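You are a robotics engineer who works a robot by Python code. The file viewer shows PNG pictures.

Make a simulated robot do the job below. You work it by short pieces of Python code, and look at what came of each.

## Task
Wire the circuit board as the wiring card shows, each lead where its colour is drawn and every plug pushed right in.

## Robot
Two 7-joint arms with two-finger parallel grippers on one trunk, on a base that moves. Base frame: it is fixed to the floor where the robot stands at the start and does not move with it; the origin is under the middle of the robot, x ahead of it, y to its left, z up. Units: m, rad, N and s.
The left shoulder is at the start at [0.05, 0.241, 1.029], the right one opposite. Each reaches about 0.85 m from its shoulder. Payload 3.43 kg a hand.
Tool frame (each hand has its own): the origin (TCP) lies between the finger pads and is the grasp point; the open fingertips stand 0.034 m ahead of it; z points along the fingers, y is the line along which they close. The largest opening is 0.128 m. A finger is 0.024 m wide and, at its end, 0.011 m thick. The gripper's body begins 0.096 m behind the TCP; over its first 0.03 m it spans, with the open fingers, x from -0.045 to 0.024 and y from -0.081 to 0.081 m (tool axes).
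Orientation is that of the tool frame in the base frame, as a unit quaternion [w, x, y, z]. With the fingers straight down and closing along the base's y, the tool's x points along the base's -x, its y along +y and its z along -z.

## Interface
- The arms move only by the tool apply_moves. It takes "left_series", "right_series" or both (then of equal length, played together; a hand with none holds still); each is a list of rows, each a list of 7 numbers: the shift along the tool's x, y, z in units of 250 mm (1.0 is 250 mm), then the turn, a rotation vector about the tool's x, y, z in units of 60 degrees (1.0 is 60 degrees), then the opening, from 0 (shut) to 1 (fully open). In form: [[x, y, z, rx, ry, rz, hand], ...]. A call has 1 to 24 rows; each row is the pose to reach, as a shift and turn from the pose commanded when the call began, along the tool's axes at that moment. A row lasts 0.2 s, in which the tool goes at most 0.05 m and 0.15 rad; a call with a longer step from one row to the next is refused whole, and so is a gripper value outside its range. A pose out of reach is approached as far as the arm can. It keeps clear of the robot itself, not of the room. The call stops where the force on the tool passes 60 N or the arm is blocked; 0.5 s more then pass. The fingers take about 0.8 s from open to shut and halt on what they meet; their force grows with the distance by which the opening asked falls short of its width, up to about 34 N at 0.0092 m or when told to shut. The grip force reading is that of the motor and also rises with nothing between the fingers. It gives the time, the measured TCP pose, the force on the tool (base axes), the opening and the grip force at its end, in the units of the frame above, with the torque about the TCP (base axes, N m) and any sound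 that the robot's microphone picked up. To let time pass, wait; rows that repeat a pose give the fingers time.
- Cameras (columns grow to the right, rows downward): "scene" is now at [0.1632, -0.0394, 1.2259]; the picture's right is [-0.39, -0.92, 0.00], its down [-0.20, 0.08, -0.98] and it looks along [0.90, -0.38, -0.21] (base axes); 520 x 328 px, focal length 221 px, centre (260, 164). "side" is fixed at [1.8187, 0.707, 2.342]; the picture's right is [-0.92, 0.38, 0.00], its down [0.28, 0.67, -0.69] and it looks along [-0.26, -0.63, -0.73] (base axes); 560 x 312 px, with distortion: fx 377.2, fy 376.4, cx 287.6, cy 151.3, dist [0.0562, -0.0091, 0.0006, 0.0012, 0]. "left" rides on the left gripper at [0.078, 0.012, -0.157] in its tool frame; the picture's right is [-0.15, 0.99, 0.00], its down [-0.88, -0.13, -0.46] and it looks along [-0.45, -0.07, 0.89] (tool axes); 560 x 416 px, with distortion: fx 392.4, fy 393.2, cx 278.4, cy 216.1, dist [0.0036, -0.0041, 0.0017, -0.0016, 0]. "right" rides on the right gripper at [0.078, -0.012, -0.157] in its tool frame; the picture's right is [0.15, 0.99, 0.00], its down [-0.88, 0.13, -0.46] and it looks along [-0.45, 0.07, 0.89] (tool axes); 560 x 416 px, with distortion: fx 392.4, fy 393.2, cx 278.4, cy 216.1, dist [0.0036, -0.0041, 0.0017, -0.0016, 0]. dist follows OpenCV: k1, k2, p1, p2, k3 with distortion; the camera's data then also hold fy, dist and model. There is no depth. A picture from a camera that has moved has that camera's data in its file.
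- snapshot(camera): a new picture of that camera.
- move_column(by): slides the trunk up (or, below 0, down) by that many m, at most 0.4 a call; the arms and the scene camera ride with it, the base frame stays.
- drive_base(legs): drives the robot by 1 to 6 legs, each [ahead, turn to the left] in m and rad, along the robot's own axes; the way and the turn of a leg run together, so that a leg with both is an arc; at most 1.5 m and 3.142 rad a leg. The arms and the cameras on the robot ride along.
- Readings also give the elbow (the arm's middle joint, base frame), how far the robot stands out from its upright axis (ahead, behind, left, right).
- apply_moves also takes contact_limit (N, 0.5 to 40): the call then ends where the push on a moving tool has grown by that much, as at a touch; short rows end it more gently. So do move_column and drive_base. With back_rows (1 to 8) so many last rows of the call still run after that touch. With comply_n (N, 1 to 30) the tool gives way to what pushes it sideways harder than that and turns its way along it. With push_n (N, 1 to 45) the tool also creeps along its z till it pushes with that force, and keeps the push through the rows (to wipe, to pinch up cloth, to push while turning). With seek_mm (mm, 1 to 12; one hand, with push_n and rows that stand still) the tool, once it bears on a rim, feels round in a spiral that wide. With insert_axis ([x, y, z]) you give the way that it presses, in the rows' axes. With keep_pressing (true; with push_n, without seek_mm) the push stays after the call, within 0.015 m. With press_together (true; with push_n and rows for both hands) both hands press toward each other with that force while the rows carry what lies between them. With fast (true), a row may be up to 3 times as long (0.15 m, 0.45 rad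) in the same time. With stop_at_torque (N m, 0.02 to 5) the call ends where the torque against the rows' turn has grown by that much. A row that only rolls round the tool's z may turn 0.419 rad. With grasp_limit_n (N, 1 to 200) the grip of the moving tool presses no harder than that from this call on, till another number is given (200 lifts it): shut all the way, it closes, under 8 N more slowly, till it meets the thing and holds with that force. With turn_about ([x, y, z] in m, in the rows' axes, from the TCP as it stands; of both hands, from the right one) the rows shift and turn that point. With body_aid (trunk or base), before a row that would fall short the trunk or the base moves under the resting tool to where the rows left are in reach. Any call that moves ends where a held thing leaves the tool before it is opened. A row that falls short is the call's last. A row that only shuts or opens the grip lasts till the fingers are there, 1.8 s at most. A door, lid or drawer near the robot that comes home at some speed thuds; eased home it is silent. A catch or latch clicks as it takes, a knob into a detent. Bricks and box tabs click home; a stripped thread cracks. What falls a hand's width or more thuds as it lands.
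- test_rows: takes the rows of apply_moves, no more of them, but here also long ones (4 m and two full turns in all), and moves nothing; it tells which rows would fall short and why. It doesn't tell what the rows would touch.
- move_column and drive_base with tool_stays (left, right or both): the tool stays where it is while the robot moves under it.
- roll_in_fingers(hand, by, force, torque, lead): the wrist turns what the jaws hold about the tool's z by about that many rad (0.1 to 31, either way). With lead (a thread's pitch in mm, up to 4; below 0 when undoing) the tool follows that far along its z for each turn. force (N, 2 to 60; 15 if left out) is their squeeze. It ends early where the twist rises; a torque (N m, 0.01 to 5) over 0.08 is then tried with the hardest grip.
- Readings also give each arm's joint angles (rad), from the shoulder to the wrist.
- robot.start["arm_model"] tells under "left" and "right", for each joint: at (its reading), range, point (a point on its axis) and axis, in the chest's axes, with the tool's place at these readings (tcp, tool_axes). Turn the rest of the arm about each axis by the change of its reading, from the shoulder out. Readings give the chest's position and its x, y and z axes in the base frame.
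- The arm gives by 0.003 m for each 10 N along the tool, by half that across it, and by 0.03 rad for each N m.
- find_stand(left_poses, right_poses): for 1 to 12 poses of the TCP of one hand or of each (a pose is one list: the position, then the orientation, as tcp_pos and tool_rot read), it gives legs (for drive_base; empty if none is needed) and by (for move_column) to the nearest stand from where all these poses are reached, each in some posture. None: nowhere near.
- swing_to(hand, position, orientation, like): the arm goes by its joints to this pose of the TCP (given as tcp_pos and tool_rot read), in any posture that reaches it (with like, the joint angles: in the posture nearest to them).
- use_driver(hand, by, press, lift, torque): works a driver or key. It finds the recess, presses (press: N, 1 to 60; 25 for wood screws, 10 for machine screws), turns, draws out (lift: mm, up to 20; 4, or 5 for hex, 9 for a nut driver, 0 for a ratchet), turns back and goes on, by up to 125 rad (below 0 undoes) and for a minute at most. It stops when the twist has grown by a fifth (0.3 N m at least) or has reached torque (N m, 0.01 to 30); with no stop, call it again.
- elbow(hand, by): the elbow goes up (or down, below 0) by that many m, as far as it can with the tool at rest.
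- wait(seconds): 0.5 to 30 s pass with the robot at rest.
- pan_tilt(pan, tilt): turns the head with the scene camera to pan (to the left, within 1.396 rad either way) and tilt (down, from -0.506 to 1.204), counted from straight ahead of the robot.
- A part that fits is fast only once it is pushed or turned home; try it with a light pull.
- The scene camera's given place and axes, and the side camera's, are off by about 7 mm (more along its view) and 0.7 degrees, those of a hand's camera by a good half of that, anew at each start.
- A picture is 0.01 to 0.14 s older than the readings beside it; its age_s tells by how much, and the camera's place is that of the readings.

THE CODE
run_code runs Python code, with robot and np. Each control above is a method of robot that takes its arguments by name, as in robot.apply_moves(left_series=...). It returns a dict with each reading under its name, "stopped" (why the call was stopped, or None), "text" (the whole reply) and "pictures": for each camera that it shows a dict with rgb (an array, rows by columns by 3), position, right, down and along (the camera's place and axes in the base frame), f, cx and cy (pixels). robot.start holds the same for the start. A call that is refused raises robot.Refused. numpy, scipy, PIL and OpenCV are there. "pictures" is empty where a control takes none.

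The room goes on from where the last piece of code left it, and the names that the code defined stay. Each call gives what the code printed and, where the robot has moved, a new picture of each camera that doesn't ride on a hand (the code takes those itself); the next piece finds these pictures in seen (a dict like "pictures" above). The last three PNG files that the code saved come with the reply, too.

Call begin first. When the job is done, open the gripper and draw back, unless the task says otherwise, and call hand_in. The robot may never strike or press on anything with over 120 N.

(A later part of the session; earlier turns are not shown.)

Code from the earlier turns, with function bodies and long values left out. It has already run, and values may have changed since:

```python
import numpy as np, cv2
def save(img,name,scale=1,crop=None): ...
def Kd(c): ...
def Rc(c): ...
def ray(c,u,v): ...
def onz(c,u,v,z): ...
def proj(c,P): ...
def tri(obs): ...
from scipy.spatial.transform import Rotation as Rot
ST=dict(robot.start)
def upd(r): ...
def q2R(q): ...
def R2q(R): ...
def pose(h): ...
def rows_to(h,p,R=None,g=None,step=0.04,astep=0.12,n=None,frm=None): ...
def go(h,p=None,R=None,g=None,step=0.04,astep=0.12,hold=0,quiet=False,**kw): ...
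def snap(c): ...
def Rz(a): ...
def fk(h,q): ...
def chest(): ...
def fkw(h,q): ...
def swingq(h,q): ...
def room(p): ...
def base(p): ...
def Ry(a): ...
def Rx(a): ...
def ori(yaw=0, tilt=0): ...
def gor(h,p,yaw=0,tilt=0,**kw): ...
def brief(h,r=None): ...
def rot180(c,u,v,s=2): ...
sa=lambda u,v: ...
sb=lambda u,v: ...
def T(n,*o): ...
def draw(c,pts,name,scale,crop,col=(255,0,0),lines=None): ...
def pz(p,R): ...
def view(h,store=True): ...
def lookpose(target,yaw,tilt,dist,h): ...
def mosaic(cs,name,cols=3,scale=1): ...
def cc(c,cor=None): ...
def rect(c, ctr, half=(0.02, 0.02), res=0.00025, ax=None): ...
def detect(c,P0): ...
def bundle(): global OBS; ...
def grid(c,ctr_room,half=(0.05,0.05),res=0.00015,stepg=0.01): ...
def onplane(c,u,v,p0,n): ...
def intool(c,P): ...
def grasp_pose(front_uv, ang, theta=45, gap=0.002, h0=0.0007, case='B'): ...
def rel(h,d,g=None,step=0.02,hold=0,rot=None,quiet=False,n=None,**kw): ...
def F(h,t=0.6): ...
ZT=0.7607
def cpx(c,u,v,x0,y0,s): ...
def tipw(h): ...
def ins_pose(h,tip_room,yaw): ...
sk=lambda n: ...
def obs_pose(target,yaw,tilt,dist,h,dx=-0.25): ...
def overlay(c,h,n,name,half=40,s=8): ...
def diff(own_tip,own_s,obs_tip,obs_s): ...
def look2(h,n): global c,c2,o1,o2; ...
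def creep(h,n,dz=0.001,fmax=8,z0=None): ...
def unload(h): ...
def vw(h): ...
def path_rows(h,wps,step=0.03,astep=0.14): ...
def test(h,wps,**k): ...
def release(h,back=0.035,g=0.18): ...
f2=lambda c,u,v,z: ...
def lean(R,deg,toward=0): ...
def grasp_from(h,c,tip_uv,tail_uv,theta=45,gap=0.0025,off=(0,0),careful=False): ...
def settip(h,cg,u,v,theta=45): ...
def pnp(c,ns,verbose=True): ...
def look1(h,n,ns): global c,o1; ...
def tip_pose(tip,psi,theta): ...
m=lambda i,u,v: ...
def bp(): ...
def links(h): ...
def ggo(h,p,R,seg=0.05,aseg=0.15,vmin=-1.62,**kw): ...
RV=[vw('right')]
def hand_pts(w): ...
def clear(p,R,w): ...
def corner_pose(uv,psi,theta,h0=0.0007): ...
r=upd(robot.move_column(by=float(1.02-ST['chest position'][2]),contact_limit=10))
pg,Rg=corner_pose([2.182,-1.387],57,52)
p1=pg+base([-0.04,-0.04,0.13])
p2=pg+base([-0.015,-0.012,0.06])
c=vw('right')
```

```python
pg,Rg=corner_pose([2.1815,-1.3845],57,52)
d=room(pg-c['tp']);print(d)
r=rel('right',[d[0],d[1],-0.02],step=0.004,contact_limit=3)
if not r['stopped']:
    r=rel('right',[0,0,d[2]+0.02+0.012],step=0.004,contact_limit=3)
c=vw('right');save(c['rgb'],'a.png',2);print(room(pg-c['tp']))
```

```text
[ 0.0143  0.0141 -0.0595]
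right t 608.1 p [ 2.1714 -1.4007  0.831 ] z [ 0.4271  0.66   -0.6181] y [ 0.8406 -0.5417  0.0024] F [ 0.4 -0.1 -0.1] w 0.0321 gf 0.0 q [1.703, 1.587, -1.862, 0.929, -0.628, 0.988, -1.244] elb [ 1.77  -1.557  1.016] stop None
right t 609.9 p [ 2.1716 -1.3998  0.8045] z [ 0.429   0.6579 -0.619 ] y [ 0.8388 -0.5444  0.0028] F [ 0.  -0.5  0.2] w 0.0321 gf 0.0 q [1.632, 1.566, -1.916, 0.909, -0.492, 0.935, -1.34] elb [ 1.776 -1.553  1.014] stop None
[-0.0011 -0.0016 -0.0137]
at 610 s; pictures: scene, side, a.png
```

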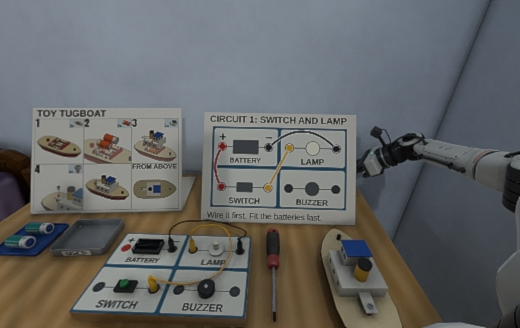

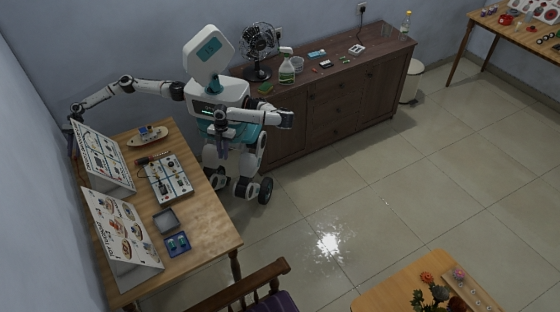

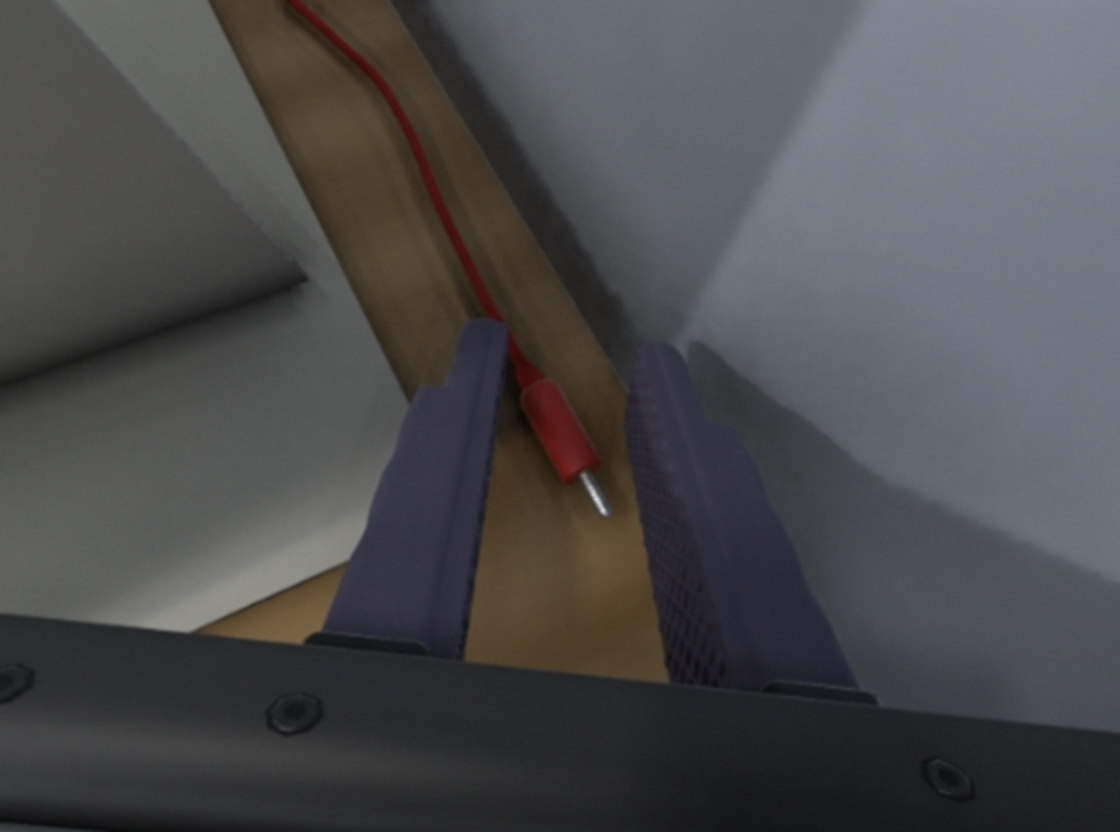

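```python
r=rel('right',[-0.001,-0.001,-0.010],step=0.002,contact_limit=3)
if not r['stopped']: r=rel('right',[0,0,-0.008],step=0.0007,contact_limit=2.5)
rel('right',[0,0,0.0005],quiet=True)
c0_=vw('right')
for g in (0.19,0.14,0.10): rel('right',[0,0,0],g=g,hold=1,quiet=True)
c1_=vw('right')
rel('right',[0,0,0],g=0,hold=1)
c=vw('right');save(np.hstack([x['rgb'][90:330,180:400] for x in (c0_,c1_,c)]),'a.png',2.6)
```

```text
right t 612.0 p [ 2.171  -1.4007  0.7935] z [ 0.4269  0.6577 -0.6206] y [ 0.8399 -0.5427  0.0025] F [ 0.5  0.6 -0.6] w 0.0321 gf 0.1 q [1.604, 1.559, -1.934, 0.902, -0.44, 0.922, -1.381] elb [ 1.777 -1.552  1.012] stop None
right t 614.5 p [ 2.1694 -1.4018  0.7912] z [ 0.429   0.6579 -0.619 ] y [ 0.8388 -0.5444  0.0028] F [0.3 0.2 1.5] w 0.0321 gf 0.1 q [1.59, 1.555, -1.937, 0.895, -0.417, 0.92, -1.396] elb [ 1.78  -1.55   1.011] stop stopped in row 10 (right hand): the force on the tool changed by as much as was asked; the commanded pose now lies on the row's line, as far along as the tool got
   > stopped in row 10 (right hand): the force on the tool changed by as much as was asked; the commanded pose now lies on the row's line, as far along as the tool got
right t 623.9 p [ 2.1694 -1.4018  0.7912] z [ 0.4271  0.66   -0.6181] y [ 0.8406 -0.5417  0.0024] F [-0.5  0.5  0.5] w 0.0099 gf 33.5 q [1.592, 1.555, -1.937, 0.895, -0.419, 0.918, -1.396] elb [ 1.78  -1.55   1.011] stop None
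at 624 s; pictures: scene, side, a.png
```

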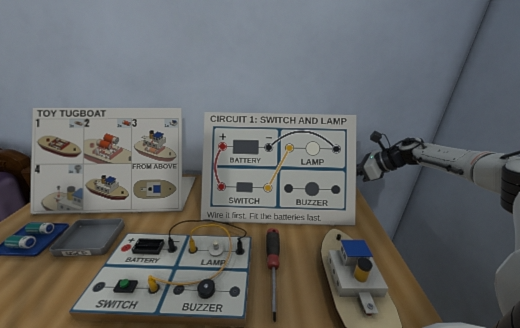

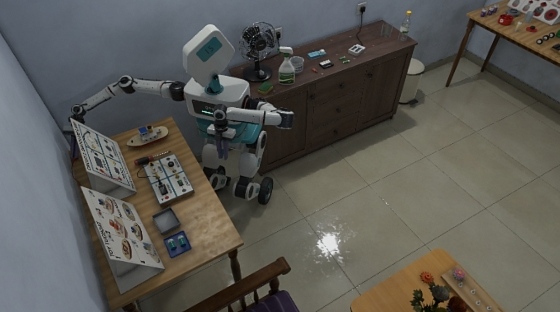

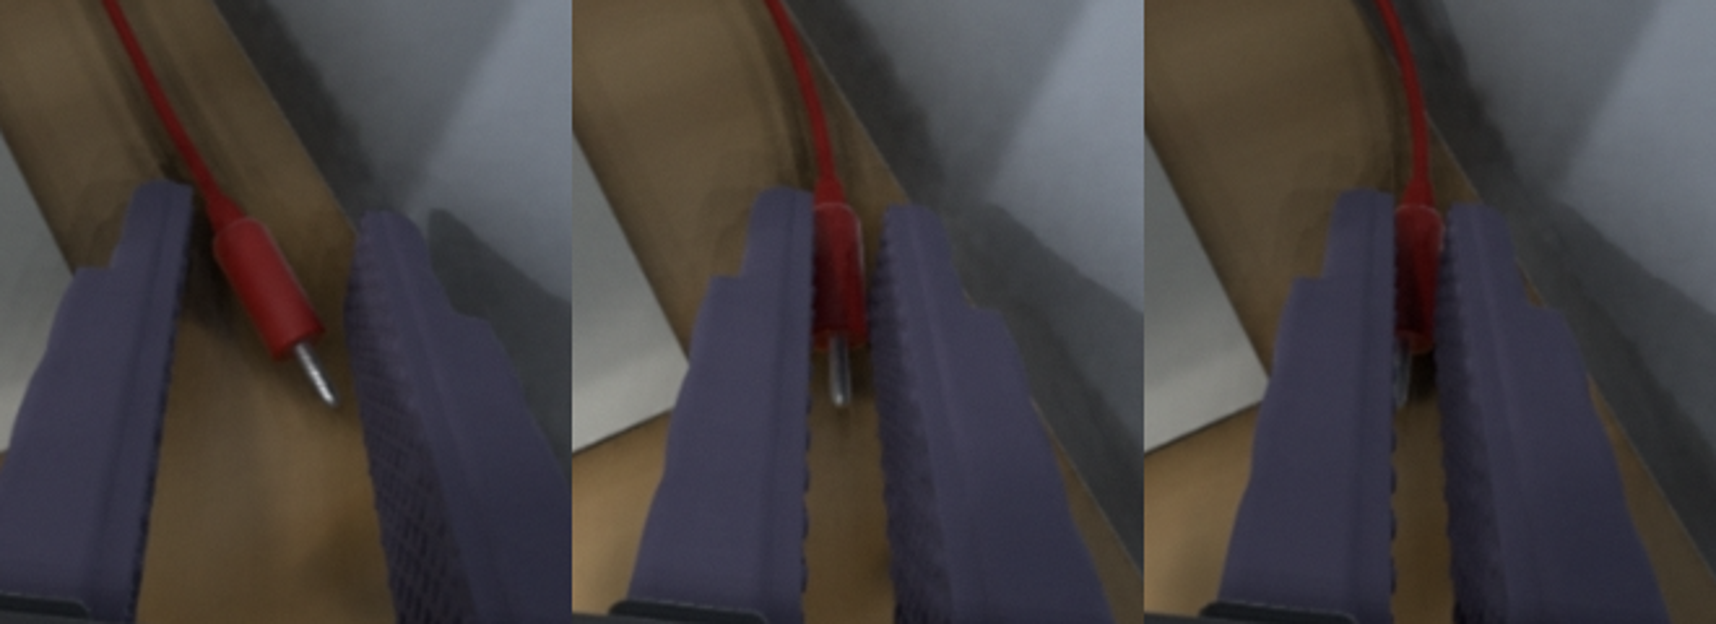

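```python
r=rel('right',[-0.012,-0.010,0.04],step=0.005)
r=rel('right',[-0.010,-0.015,0.07],step=0.006)
ca=vw('right')
r=upd(robot.move_column(by=0.12,contact_limit=6));brief('right',r)
cb=vw('right');mosaic([ca,cb],'a.png',2,1.6)
```

```text
right t 626.7 p [ 2.1585 -1.4108  0.8302] z [ 0.429   0.6579 -0.619 ] y [ 0.8388 -0.5444  0.0028] F [ 0.4  0.9 -0.3] w 0.0099 gf 34.0 q [1.658, 1.649, -1.805, 0.997, -0.653, 0.983, -1.236] elb [ 1.756 -1.569  1.013] stop None
right t 629.9 p [ 2.1488 -1.4275  0.9004] z [ 0.429   0.6579 -0.619 ] y [ 0.8388 -0.5444  0.0028] F [ 0.1 -0.   1.2] w 0.0099 gf 34.2 q [1.707, 1.693, -1.569, 1.018, -0.897, 1.164, -1.061] elb [ 1.747 -1.582  1.016] stop None
right t 638.5 p [ 2.1488 -1.4251  1.0201] z [ 0.429   0.6579 -0.619 ] y [ 0.8388 -0.5444  0.0028] F [-0.5 -0.  -1.1] w 0.0099 gf 34.1 q [1.716, 1.693, -1.573, 1.021, -0.902, 1.164, -1.058] elb [ 1.749 -1.577  1.135] stop None
at 639 s; pictures: scene, side, a.png
```

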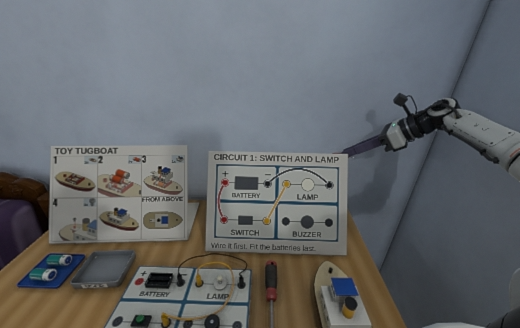

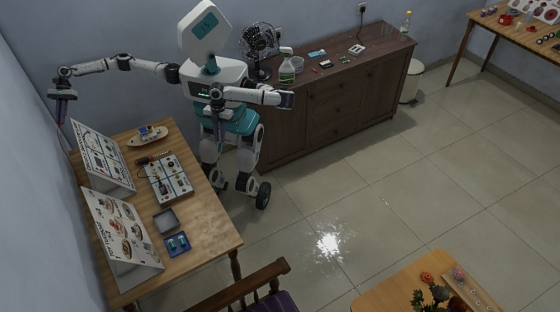

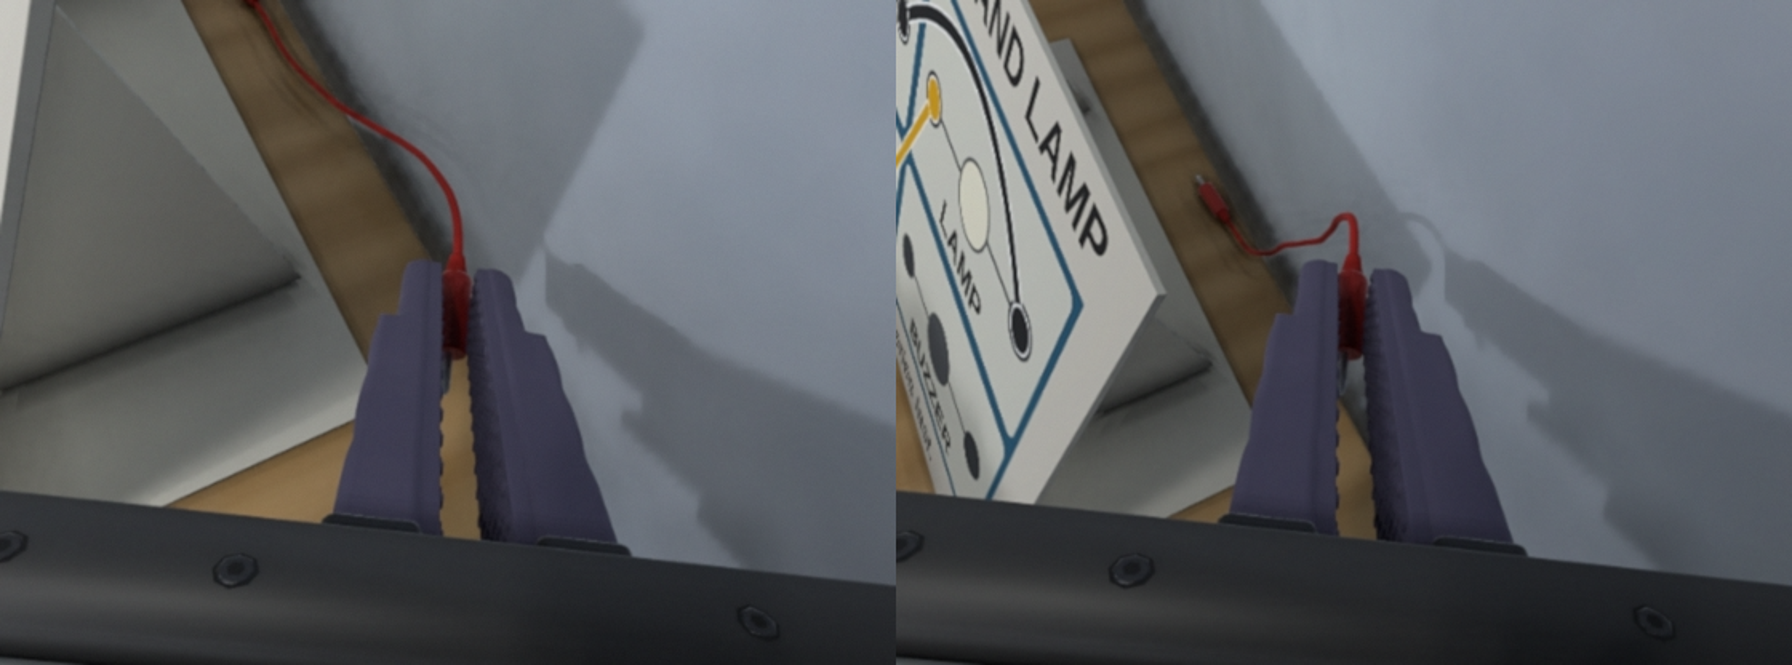

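```python
r=rel('right',[-0.02,-0.01,0.04],step=0.005)
r=upd(robot.move_column(by=0.075,contact_limit=6));brief('right',r)
ca=vw('right')
r=rel('right',[-0.005,-0.005,0.05],step=0.003)
cb=vw('right');mosaic([ca,cb],'a.png',2,1.6)
```

```text
right t 641.5 p [ 2.127  -1.436   1.0603] z [ 0.4282  0.658  -0.6194] y [ 0.8396 -0.5431  0.0035] F [-0.1 -0.2  0.2] w 0.0099 gf 34.1 q [1.737, 1.744, -1.431, 1.091, -1.018, 1.269, -0.955] elb [ 1.733 -1.591  1.133] stop None
right t 647.1 p [ 2.1284 -1.4364  1.1355] z [ 0.4269  0.6577 -0.6206] y [ 0.8399 -0.5427  0.0025] F [0.  0.3 0.2] w 0.0099 gf 33.8 q [1.808, 1.742, -1.478, 1.089, -1.042, 1.283, -0.948] elb [ 1.738 -1.587  1.206] stop None
right t 652.3 p [ 2.1247 -1.4415  1.1844] z [ 0.429   0.6579 -0.619 ] y [ 0.8388 -0.5444  0.0028] F [ 0.9 -0.1  0. ] w 0.0099 gf 34.2 q [1.834, 1.691, -1.304, 1.038, -1.168, 1.435, -0.871] elb [ 1.746 -1.583  1.214] stop None
at 653 s; pictures: scene, side, a.png
```

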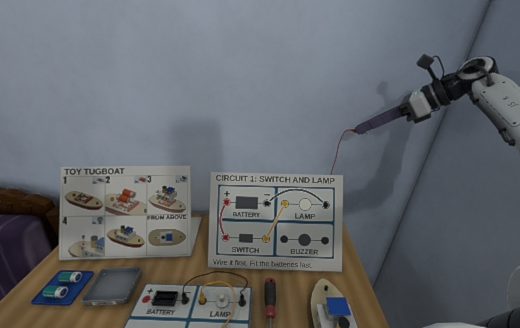

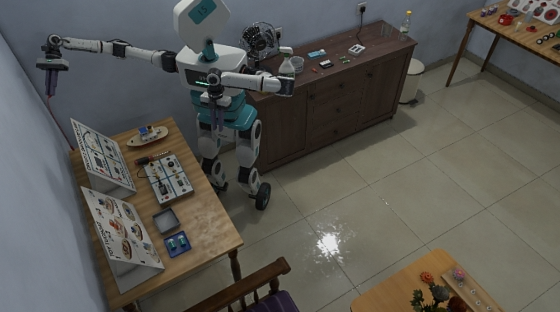

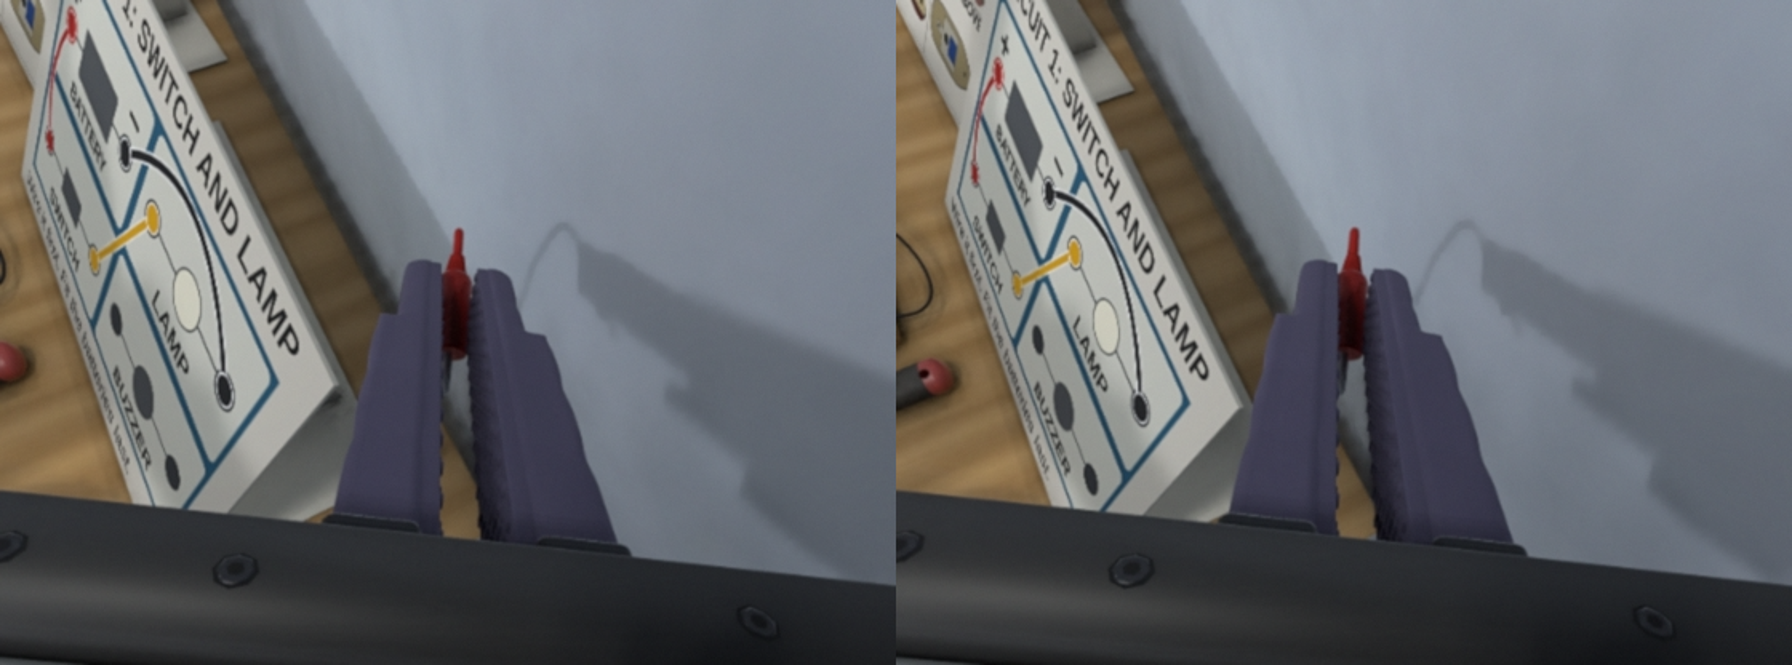

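```python
def ggo(h,p,R,seg=0.05,aseg=0.15,vmin=-1.62,step=0.02,astep=0.08,**kw):
    p0,R0=pose(h);rv=Rot.from_matrix(R0.T@R).as_rotvec()
    n=max(1,int(np.ceil(np.linalg.norm(p-p0)/seg)),int(np.ceil(np.linalg.norm(rv)/aseg)))
    for i in range(1,n+1):
        r=go(h,p0+(p-p0)*i/n,R0@Rot.from_rotvec(rv*i/n).as_matrix(),step=step,astep=astep,quiet=True,**kw)
        L=links(h);f=np.linalg.norm(ST[h+'_ft_force'])
        if r['stopped'] or L[3,1]<vmin or f>4 or 'out of reach' in r['text']:
            print('HALT at',i,n);brief(h,r);return False
    print('elbow',L[3],'wrist',L[5]);brief(h);return True
W=[(base([2.115,-1.42,1.32]),ori(-135,-62)),(base([2.10,-1.39,1.44]),ori(-145,-72))]
if test('right',W):
    for p,R in W:
        if not ggo('right',p,R,seg=0.07,step=0.01,astep=0.03,vmin=-1.635):break
upd(robot.pan_tilt(pan=-0.7,tilt=0.25))
s=snap('scene');save(s['rgb'],'a.png',2.5)
```

```text
4 every row is in reach
elbow [ 1.7561 -1.5734  1.2196] wrist [ 1.9701 -1.5676  1.4308]
right t 656.5 p [ 2.1156 -1.4198  1.3197] z [ 0.6236  0.623  -0.4722] y [ 0.7061 -0.7081 -0.0017] F [ 0.7  0.1 -0.7] w 0.0099 gf 34.3 q [1.901, 1.642, -1.004, 1.215, -1.421, 1.436, -0.447] elb [ 1.753 -1.574  1.222] stop None
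elbow [ 1.783  -1.5457  1.2431] wrist [ 1.9182 -1.5206  1.5106]
right t 660.7 p [ 2.1008 -1.3895  1.4408] z [ 0.7792  0.5494 -0.3017] y [ 0.575  -0.8181 -0.0046] F [ 0.3  0.4 -0.3] w 0.0099 gf 33.5 q [1.979, 1.491, -0.805, 1.337, -1.723, 1.454, -0.122] elb [ 1.781 -1.548  1.245] stop None
at 662 s; pictures: scene, side, a.png
```

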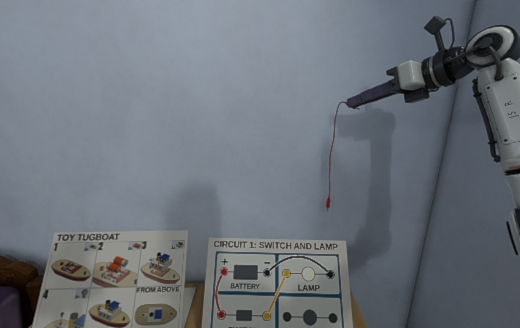

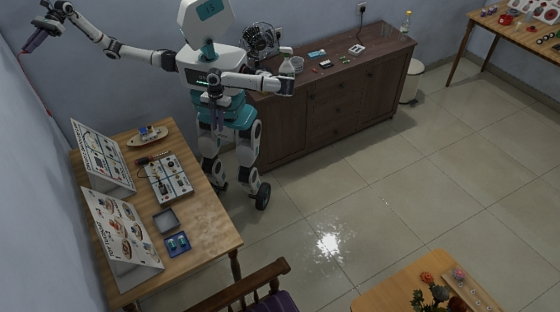

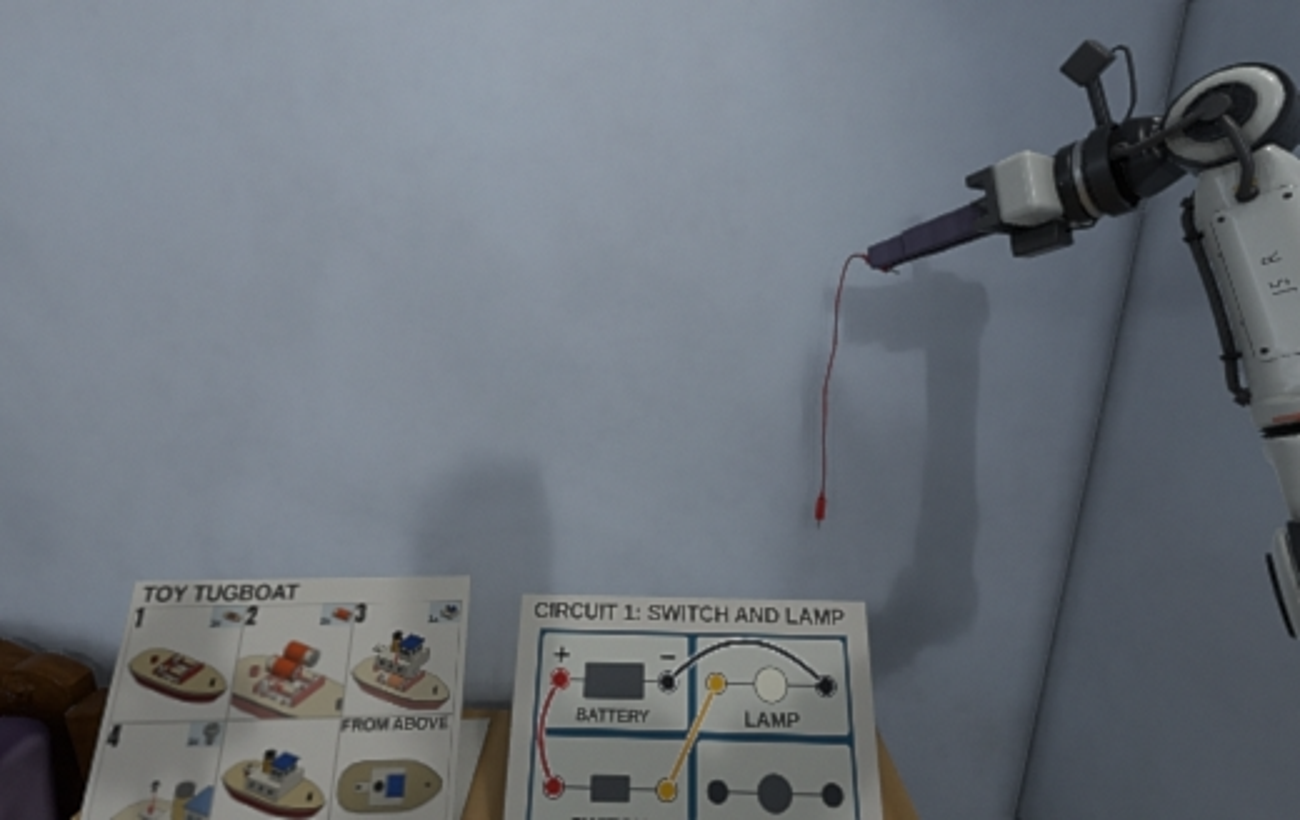

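```python
W=[(base([2.0,-1.22,1.43]),ori(-135,-70)),(base([1.86,-1.00,1.36]),ori(-110,-60))]
if test('right',W):
    for p,R in W:
        if not ggo('right',p,R,seg=0.12,aseg=0.25,step=0.012,astep=0.03,vmin=-1.635):break
upd(robot.pan_tilt(pan=0,tilt=0.5))
brief('left');print(ST['stands out'])
```

```text
5 every row is in reach
elbow [ 1.8022 -1.5212  1.2495] wrist [ 1.8441 -1.3787  1.511 ]
right t 667.0 p [ 1.9992 -1.2208  1.4315] z [ 0.6637  0.6665 -0.3395] y [ 0.708  -0.7062 -0.0026] F [ 0.8 -0.  -0.3] w 0.0099 gf 34.2 q [1.885, 1.393, -0.791, 1.773, -1.686, 1.464, 0.309] elb [ 1.803 -1.518  1.249] stop None
elbow [ 1.8512 -1.4041  1.2756] wrist [ 1.7924 -1.1905  1.479 ]
right t 673.9 p [ 1.8606 -0.9994  1.3607] z [ 0.2953  0.8132 -0.5014] y [ 0.9397 -0.342  -0.0011] F [ 0.6  0.3 -0.5] w 0.0099 gf 33.8 q [1.834, 0.986, -0.941, 1.915, -1.635, 1.396, 0.518] elb [ 1.851 -1.405  1.275] stop None
left t 675.6 p [ 1.518  -0.8176  1.1652] z [ 0.1262  0.1182 -0.9849] y [-0.6712  0.7413  0.003 ] F [-0.1 -0.4 -0.1] w 0.0193 gf 0.1 q [2.183, 0.794, -1.618, 2.07, -1.173, 1.658, -1.857] elb [ 1.229 -0.702  1.35 ] stop None
[0.544, 0.28, 0.508, 0.563]
at 676 s; pictures: scene, side
```

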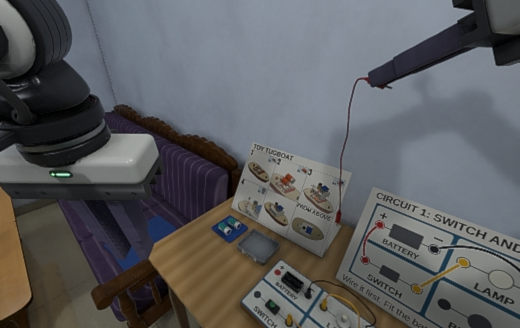

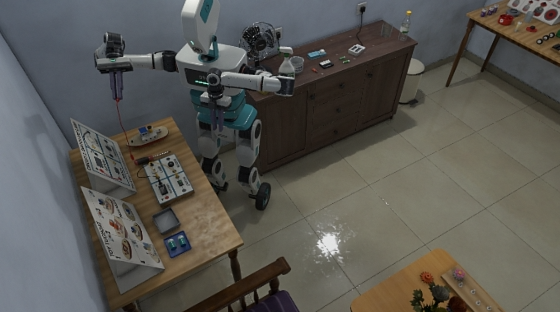

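```python
b,hd=bp();tg=np.array([1.255,-0.79]);dd=tg-b;h1=np.degrees(np.arctan2(dd[1],dd[0]));print(h1,np.linalg.norm(dd))
r=upd(robot.drive_base(legs=[[0,float(np.radians(h1-hd))]],contact_limit=12));print(r['stopped'],bp())
if not r['stopped']:
    b,hd=bp();dd=tg-b
    r=upd(robot.drive_base(legs=[[float(np.linalg.norm(dd)),0],[0,float(np.radians(-hd))]],contact_limit=12));print(r['stopped'],bp())
brief('right',r);brief('left')
```

```text
104.14358002905179 0.4183430965318371
None (array([ 1.3558, -1.1951]), np.float64(104.27831871380982))
None (array([ 1.2471, -0.7854]), np.float64(-0.6302535746439061))
right t 711.5 p [ 1.7538 -0.9924  1.3598] z [ 0.7722  0.395  -0.4978] y [ 0.4545 -0.8908 -0.0018] F [-0.2 -0.2  0.5] w 0.0099 gf 33.6 q [1.833, 0.988, -0.939, 1.916, -1.634, 1.393, 0.517] elb [ 1.471 -1.28   1.273] stop None
left t 711.5 p [ 1.6274 -0.6244  1.166 ] z [ 0.1738 -0.001  -0.9848] y [0.0123 0.9999 0.0011] F [-0.2 -0.4 -0.1] w 0.0193 gf 0.0 q [2.183, 0.794, -1.618, 2.07, -1.173, 1.66, -1.855] elb [ 1.496 -0.342  1.348] stop None
at 712 s; pictures: scene, side
```

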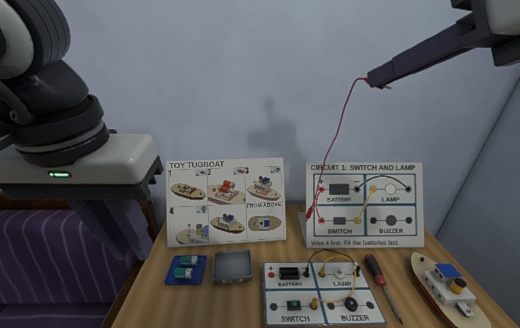

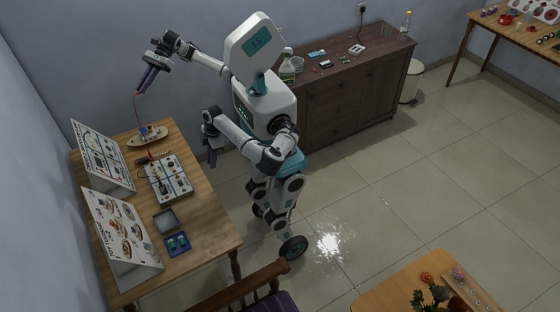

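```python
gor('left',[1.58,-0.30,1.17],20,10,quiet=True)
upd(robot.pan_tilt(pan=0.2,tilt=0.7))
r=upd(robot.move_column(by=-0.08))
W=[(base([1.70,-0.80,1.26]),ori(-120,-55)),(base([1.70,-0.59,1.19]),ori(-108,-52))]
if test('right',W):
    for p,R in W: go('right',p,R,step=0.01,astep=0.03)
ims=[]
for i in range(3):
    upd(robot.wait(seconds=1.3));s=snap('scene');ims.append(s['rgb'][40:300,100:340])
save(np.hstack(ims),'a.png',2.3)
```

```text
6 every row is in reach
right t 725.0 p [ 1.7008 -0.799   1.2585] z [ 0.4091  0.7097 -0.5735] y [ 0.8662 -0.4998 -0.0006] F [-0.5  0.7  0. ] w 0.0099 gf 34.5 q [1.775, 0.609, -0.939, 1.845, -1.45, 1.306, 0.314] elb [ 1.551 -1.199  1.206] stop None
right t 730.1 p [ 1.6986 -0.5887  1.1882] z [ 0.245   0.7453 -0.62  ] y [ 0.9502 -0.3115  0.001 ] F [-0.   0.6 -0.2] w 0.0099 gf 33.8 q [1.765, 0.068, -1.159, 1.499, -1.604, 1.122, 0.244] elb [ 1.602 -1.035  1.204] stop None
at 736 s; pictures: scene, side, a.png
```

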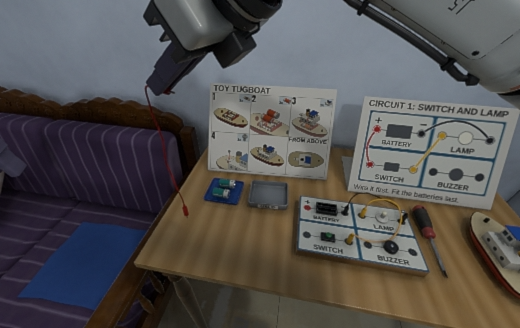

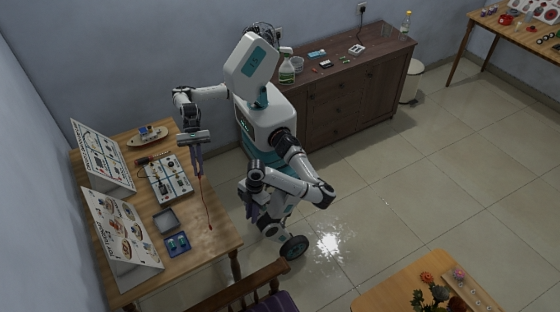

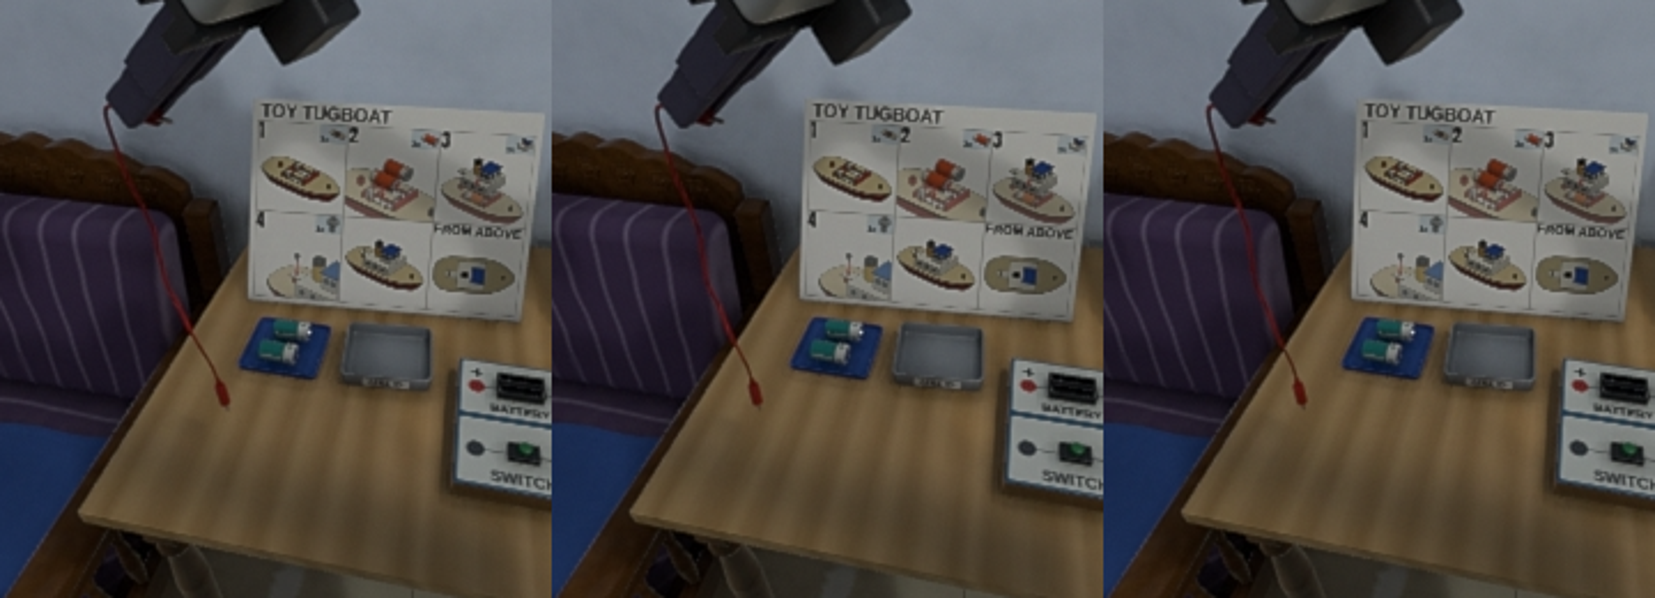

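```python
pl=room(T('low plug',(seen['scene'],186,217),(seen['side'],211,230)))
p0=room(pose('right')[0]);Rl=ori(-108,-52)
t=p0+np.array([1.745-pl[0],-0.485-pl[1],0]);print(t)
go('right',base(t+[0,0,-0.03]),Rl,step=0.003)
zt=p0[2]-(pl[2]-ZT)-0.003
go('right',base([t[0],t[1],zt]),Rl,step=0.004)
s=snap('scene');save(s['rgb'],'a.png',3,(100,60,400,328))
```

```text
low plug [ 1.7238 -0.5247  0.8196] [0.0101, 0.0101]
[ 1.7199 -0.5495  1.1885]
right t 740.0 p [ 1.7193 -0.5503  1.1588] z [ 0.2395  0.7521 -0.614 ] y [ 0.9515 -0.3075 -0.0054] F [-0.2 -0.3  0. ] w 0.0099 gf 34.2 q [1.719, -0.042, -1.21, 1.356, -1.648, 1.049, 0.187] elb [ 1.605 -1.002  1.193] stop None
right t 742.5 p [ 1.719  -0.5487  1.1276] z [ 0.2458  0.7485 -0.6159] y [ 0.9508 -0.3098  0.0031] F [-0.6  0.6  0.3] w 0.0099 gf 33.7 q [1.669, -0.028, -1.255, 1.403, -1.698, 1.004, 0.208] elb [ 1.604 -1.006  1.176] stop None
at 743 s; pictures: scene, side, a.png
```

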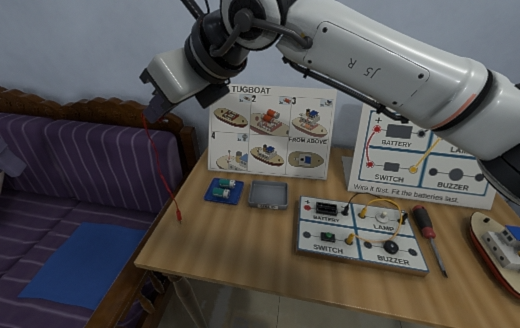

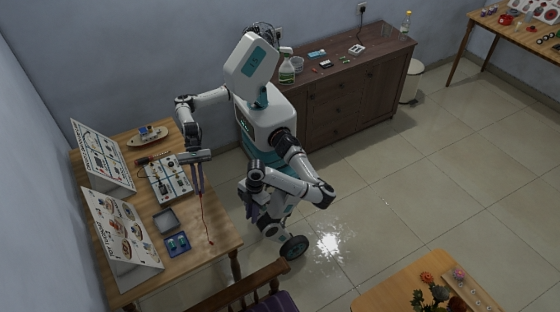

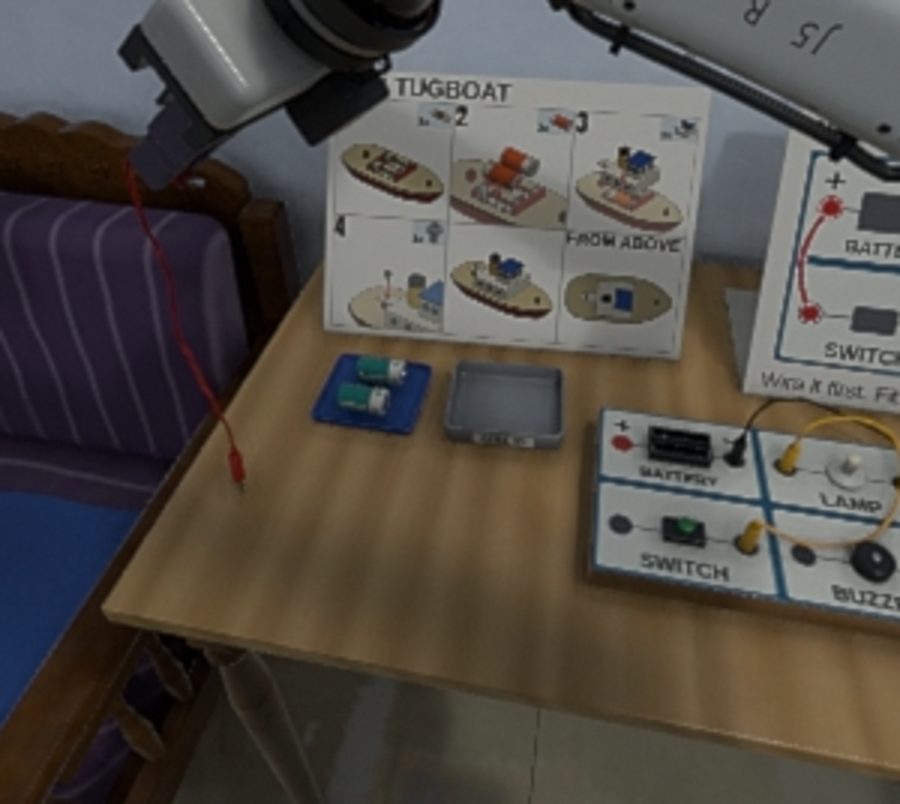

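```python
P0=np.array([1.74,-0.478,ZT]);dv=np.array([-0.22,-0.975,0])
for an,rad in ((25,0.345),(42,0.345),(58,0.35),(72,0.355),(83,0.36)):
    q=P0+dv*rad*np.sin(np.radians(an))+np.array([0,0,rad*np.cos(np.radians(an))])
    pg,Rg=corner_pose(q[:2],74,52,h0=q[2]-ZT)
    go('right',pg,Rg,step=0.01,quiet=True)
brief('right')
s=snap('scene');save(s['rgb'],'a.png',3,(100,60,400,328));c=vw('right');save(c['rgb'],'b.png',1.5)
```

```text
right t 755.0 p [ 1.6543 -0.8452  0.8353] z [ 0.2157  0.7576 -0.616 ] y [ 0.9621 -0.2728  0.0014] F [ 0.4  0.1 -0.3] w 0.0099 gf 33.7 q [0.937, 0.974, -1.396, 2.07, -1.738, 0.555, -0.398] elb [ 1.454 -1.276  1.032] stop None
at 755 s; pictures: scene, side, a.png, b.png
```

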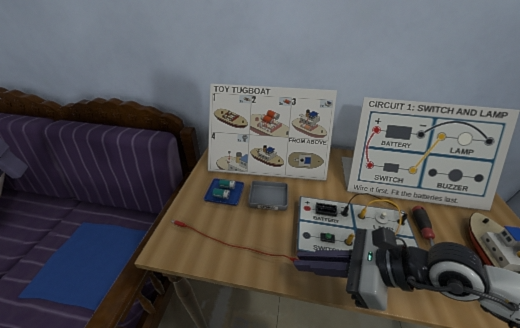

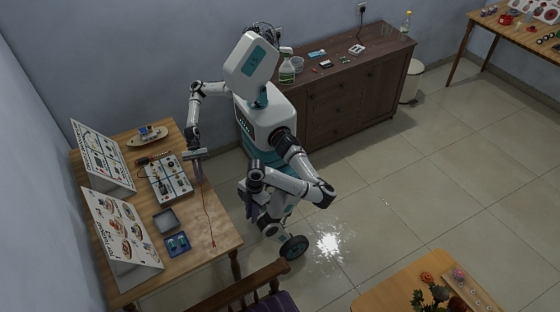

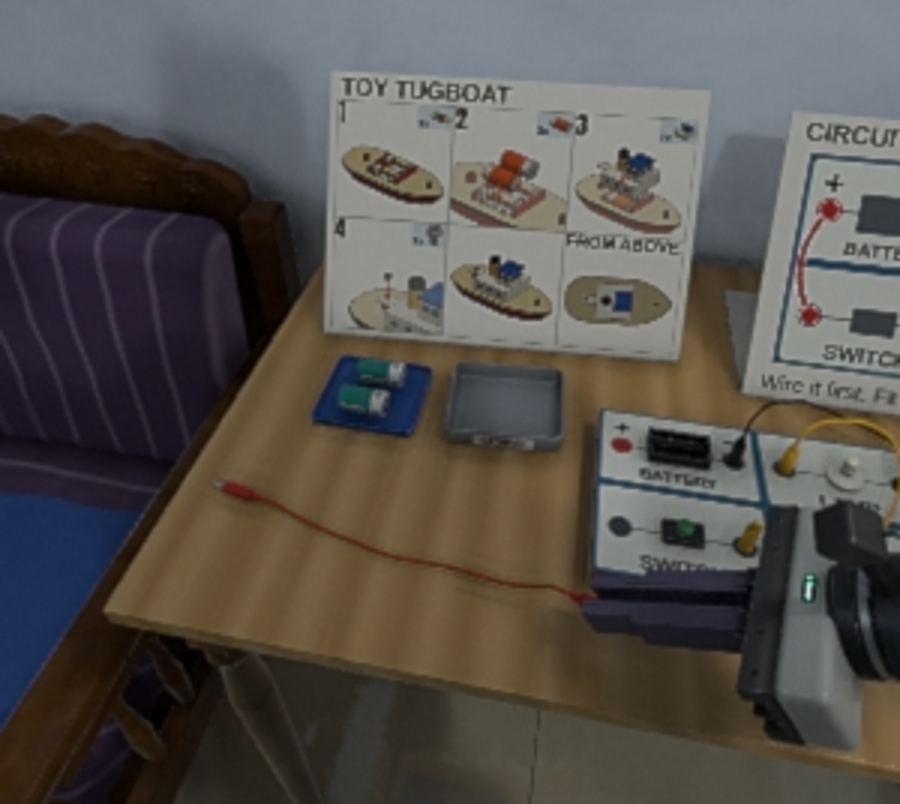

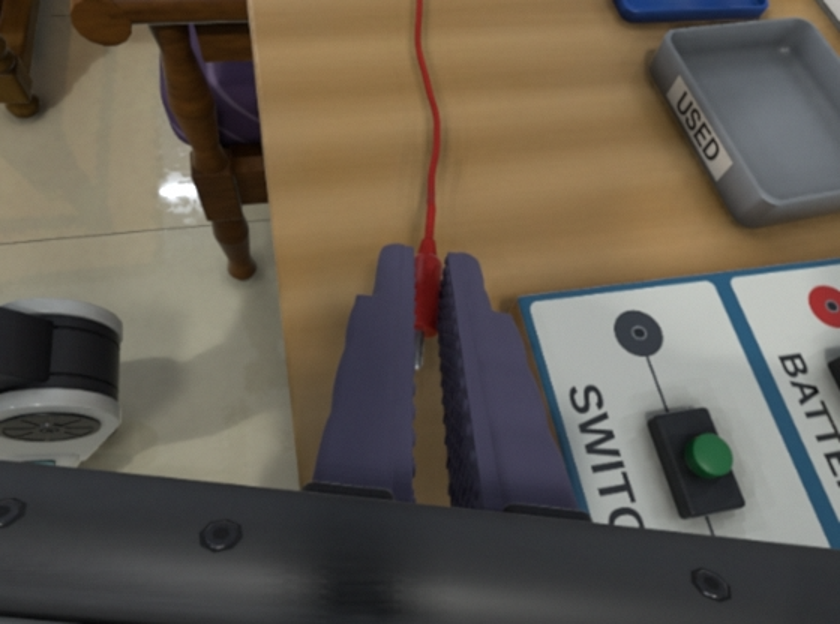

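```python
pg,Rg=corner_pose([1.668,-0.80],62,52,h0=0.012)
go('right',pg,Rg,step=0.005,astep=0.03)
r=rel('right',[0,0,-0.016],step=0.001,contact_limit=2.5)
rel('right',[0,0,0.0005],quiet=True)
rel('right',[0,0,0],g=0.13,hold=1,quiet=True);rel('right',[0,0,0],g=0.19,hold=1,quiet=True)
rel('right',[0,0,0.06],step=0.012,quiet=True)
c=vw('right');save(c['rgb'],'b.png',1.5)
pg,Rg=grasp_pose([1.742,-0.472],77)
W=[(base([1.70,-0.68,0.90]),Rg),(base(pg+[0,-0.01,0.06]),Rg),(base(pg),Rg)]
test('right',W)
```

```text
right t 757.6 p [ 1.6616 -0.818   0.8031] z [ 0.3731  0.7001 -0.6088] y [ 0.8809 -0.4734 -0.0044] F [ 0.1  0.1 -0.4] w 0.0099 gf 33.9 q [0.742, 0.859, -1.321, 2.1, -2.368, 0.585, 0.194] elb [ 1.446 -1.253  0.982] stop None
right t 761.6 p [ 1.6597 -0.8178  0.7905] z [ 0.3708  0.701  -0.6092] y [ 0.8814 -0.4723 -0.0069] F [ 0.9 -0.1  0.7] w 0.0099 gf 34.2 q [0.719, 0.848, -1.326, 2.072, -2.384, 0.56, 0.178] elb [ 1.443 -1.252  0.981] stop stopped in row 16 (right hand): the force on the tool changed by as much as was asked; the commanded pose now lies on the row's line, as far along as the tool got
   > stopped in row 16 (right hand): the force on the tool changed by as much as was asked; the commanded pose now lies on the row's line, as far along as the tool got
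5 every row is in reach
at 767 s; pictures: scene, side, b.png
```

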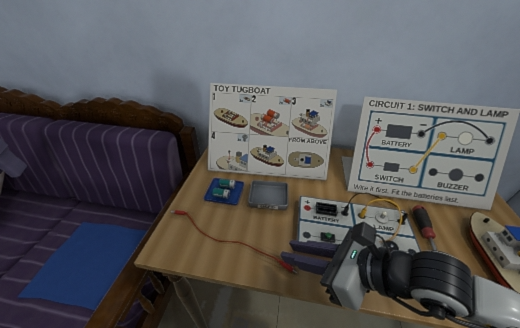

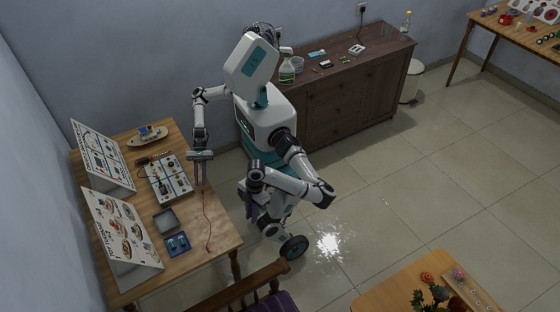

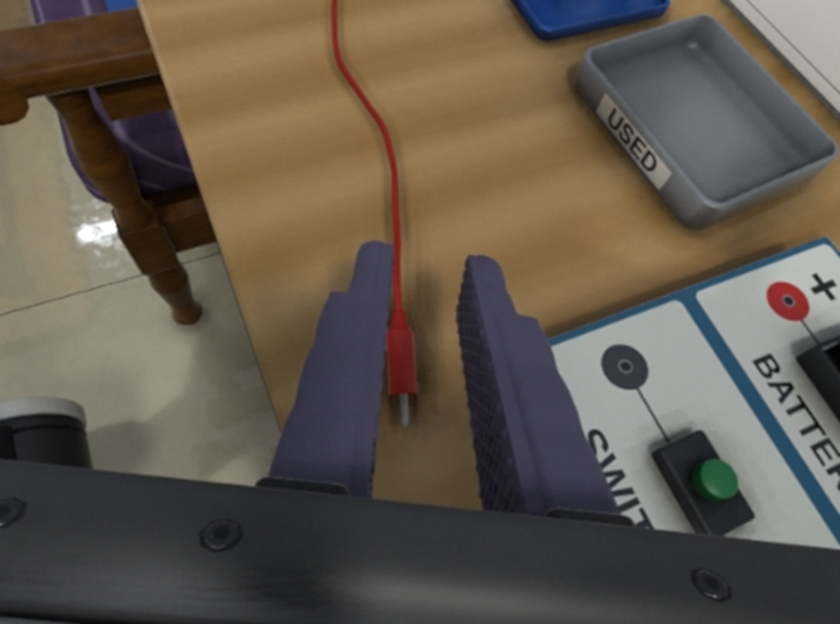

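```python
rel('right',[0,0.03,0.09],quiet=True)
r=upd(robot.move_column(by=-0.05))
r=upd(robot.drive_base(legs=[[0.02,0],[0,0.2]],tool_stays='both'));print(r['stopped'],bp())
r=upd(robot.elbow(hand='right',by=0.08));brief('right',r)
pl=room(onz(seen['scene'],180,213,ZT+0.006));print(pl)
pg,Rg=grasp_pose([pl[0],pl[1]+0.012],80)
W=[(base([1.72,-0.62,0.90]),Rg),(base(pg+[0,-0.01,0.055]),Rg)]
if test('right',W+[(base(pg),Rg)]):
    for p,R in W: go('right',p,R,step=0.025)
c=vw('right');save(c['rgb'],'a.png',1.5);save(grid(c,[pl[0],pl[1],ZT+0.006],(0.05,0.045)),'b.png')
```

```text
None (array([ 1.2471, -0.7854]), np.float64(-0.6302535746439061))
right t 771.7 p [ 1.6605 -0.786   0.8909] z [ 0.3679  0.7008 -0.6111] y [ 0.883  -0.4692 -0.0065] F [ 0.4 -0.2 -0.9] w 0.0239 gf 0.0 q [1.386, 0.827, -1.585, 2.283, -2.21, 0.709, 0.583] elb [ 1.517 -1.246  1.047] stop None
[ 1.7585 -0.4688  0.7667]
5 right hand would fall short: row 5 (row 5: the arm would meet the robot's body; short by 0.023 m and 0.0 rad; the last pose is in reach with the trunk moved by -0.1 m; with body_aid the robot looks for a place from which the rows are in reach)
at 772 s; pictures: scene, side, a.png, b.png
```

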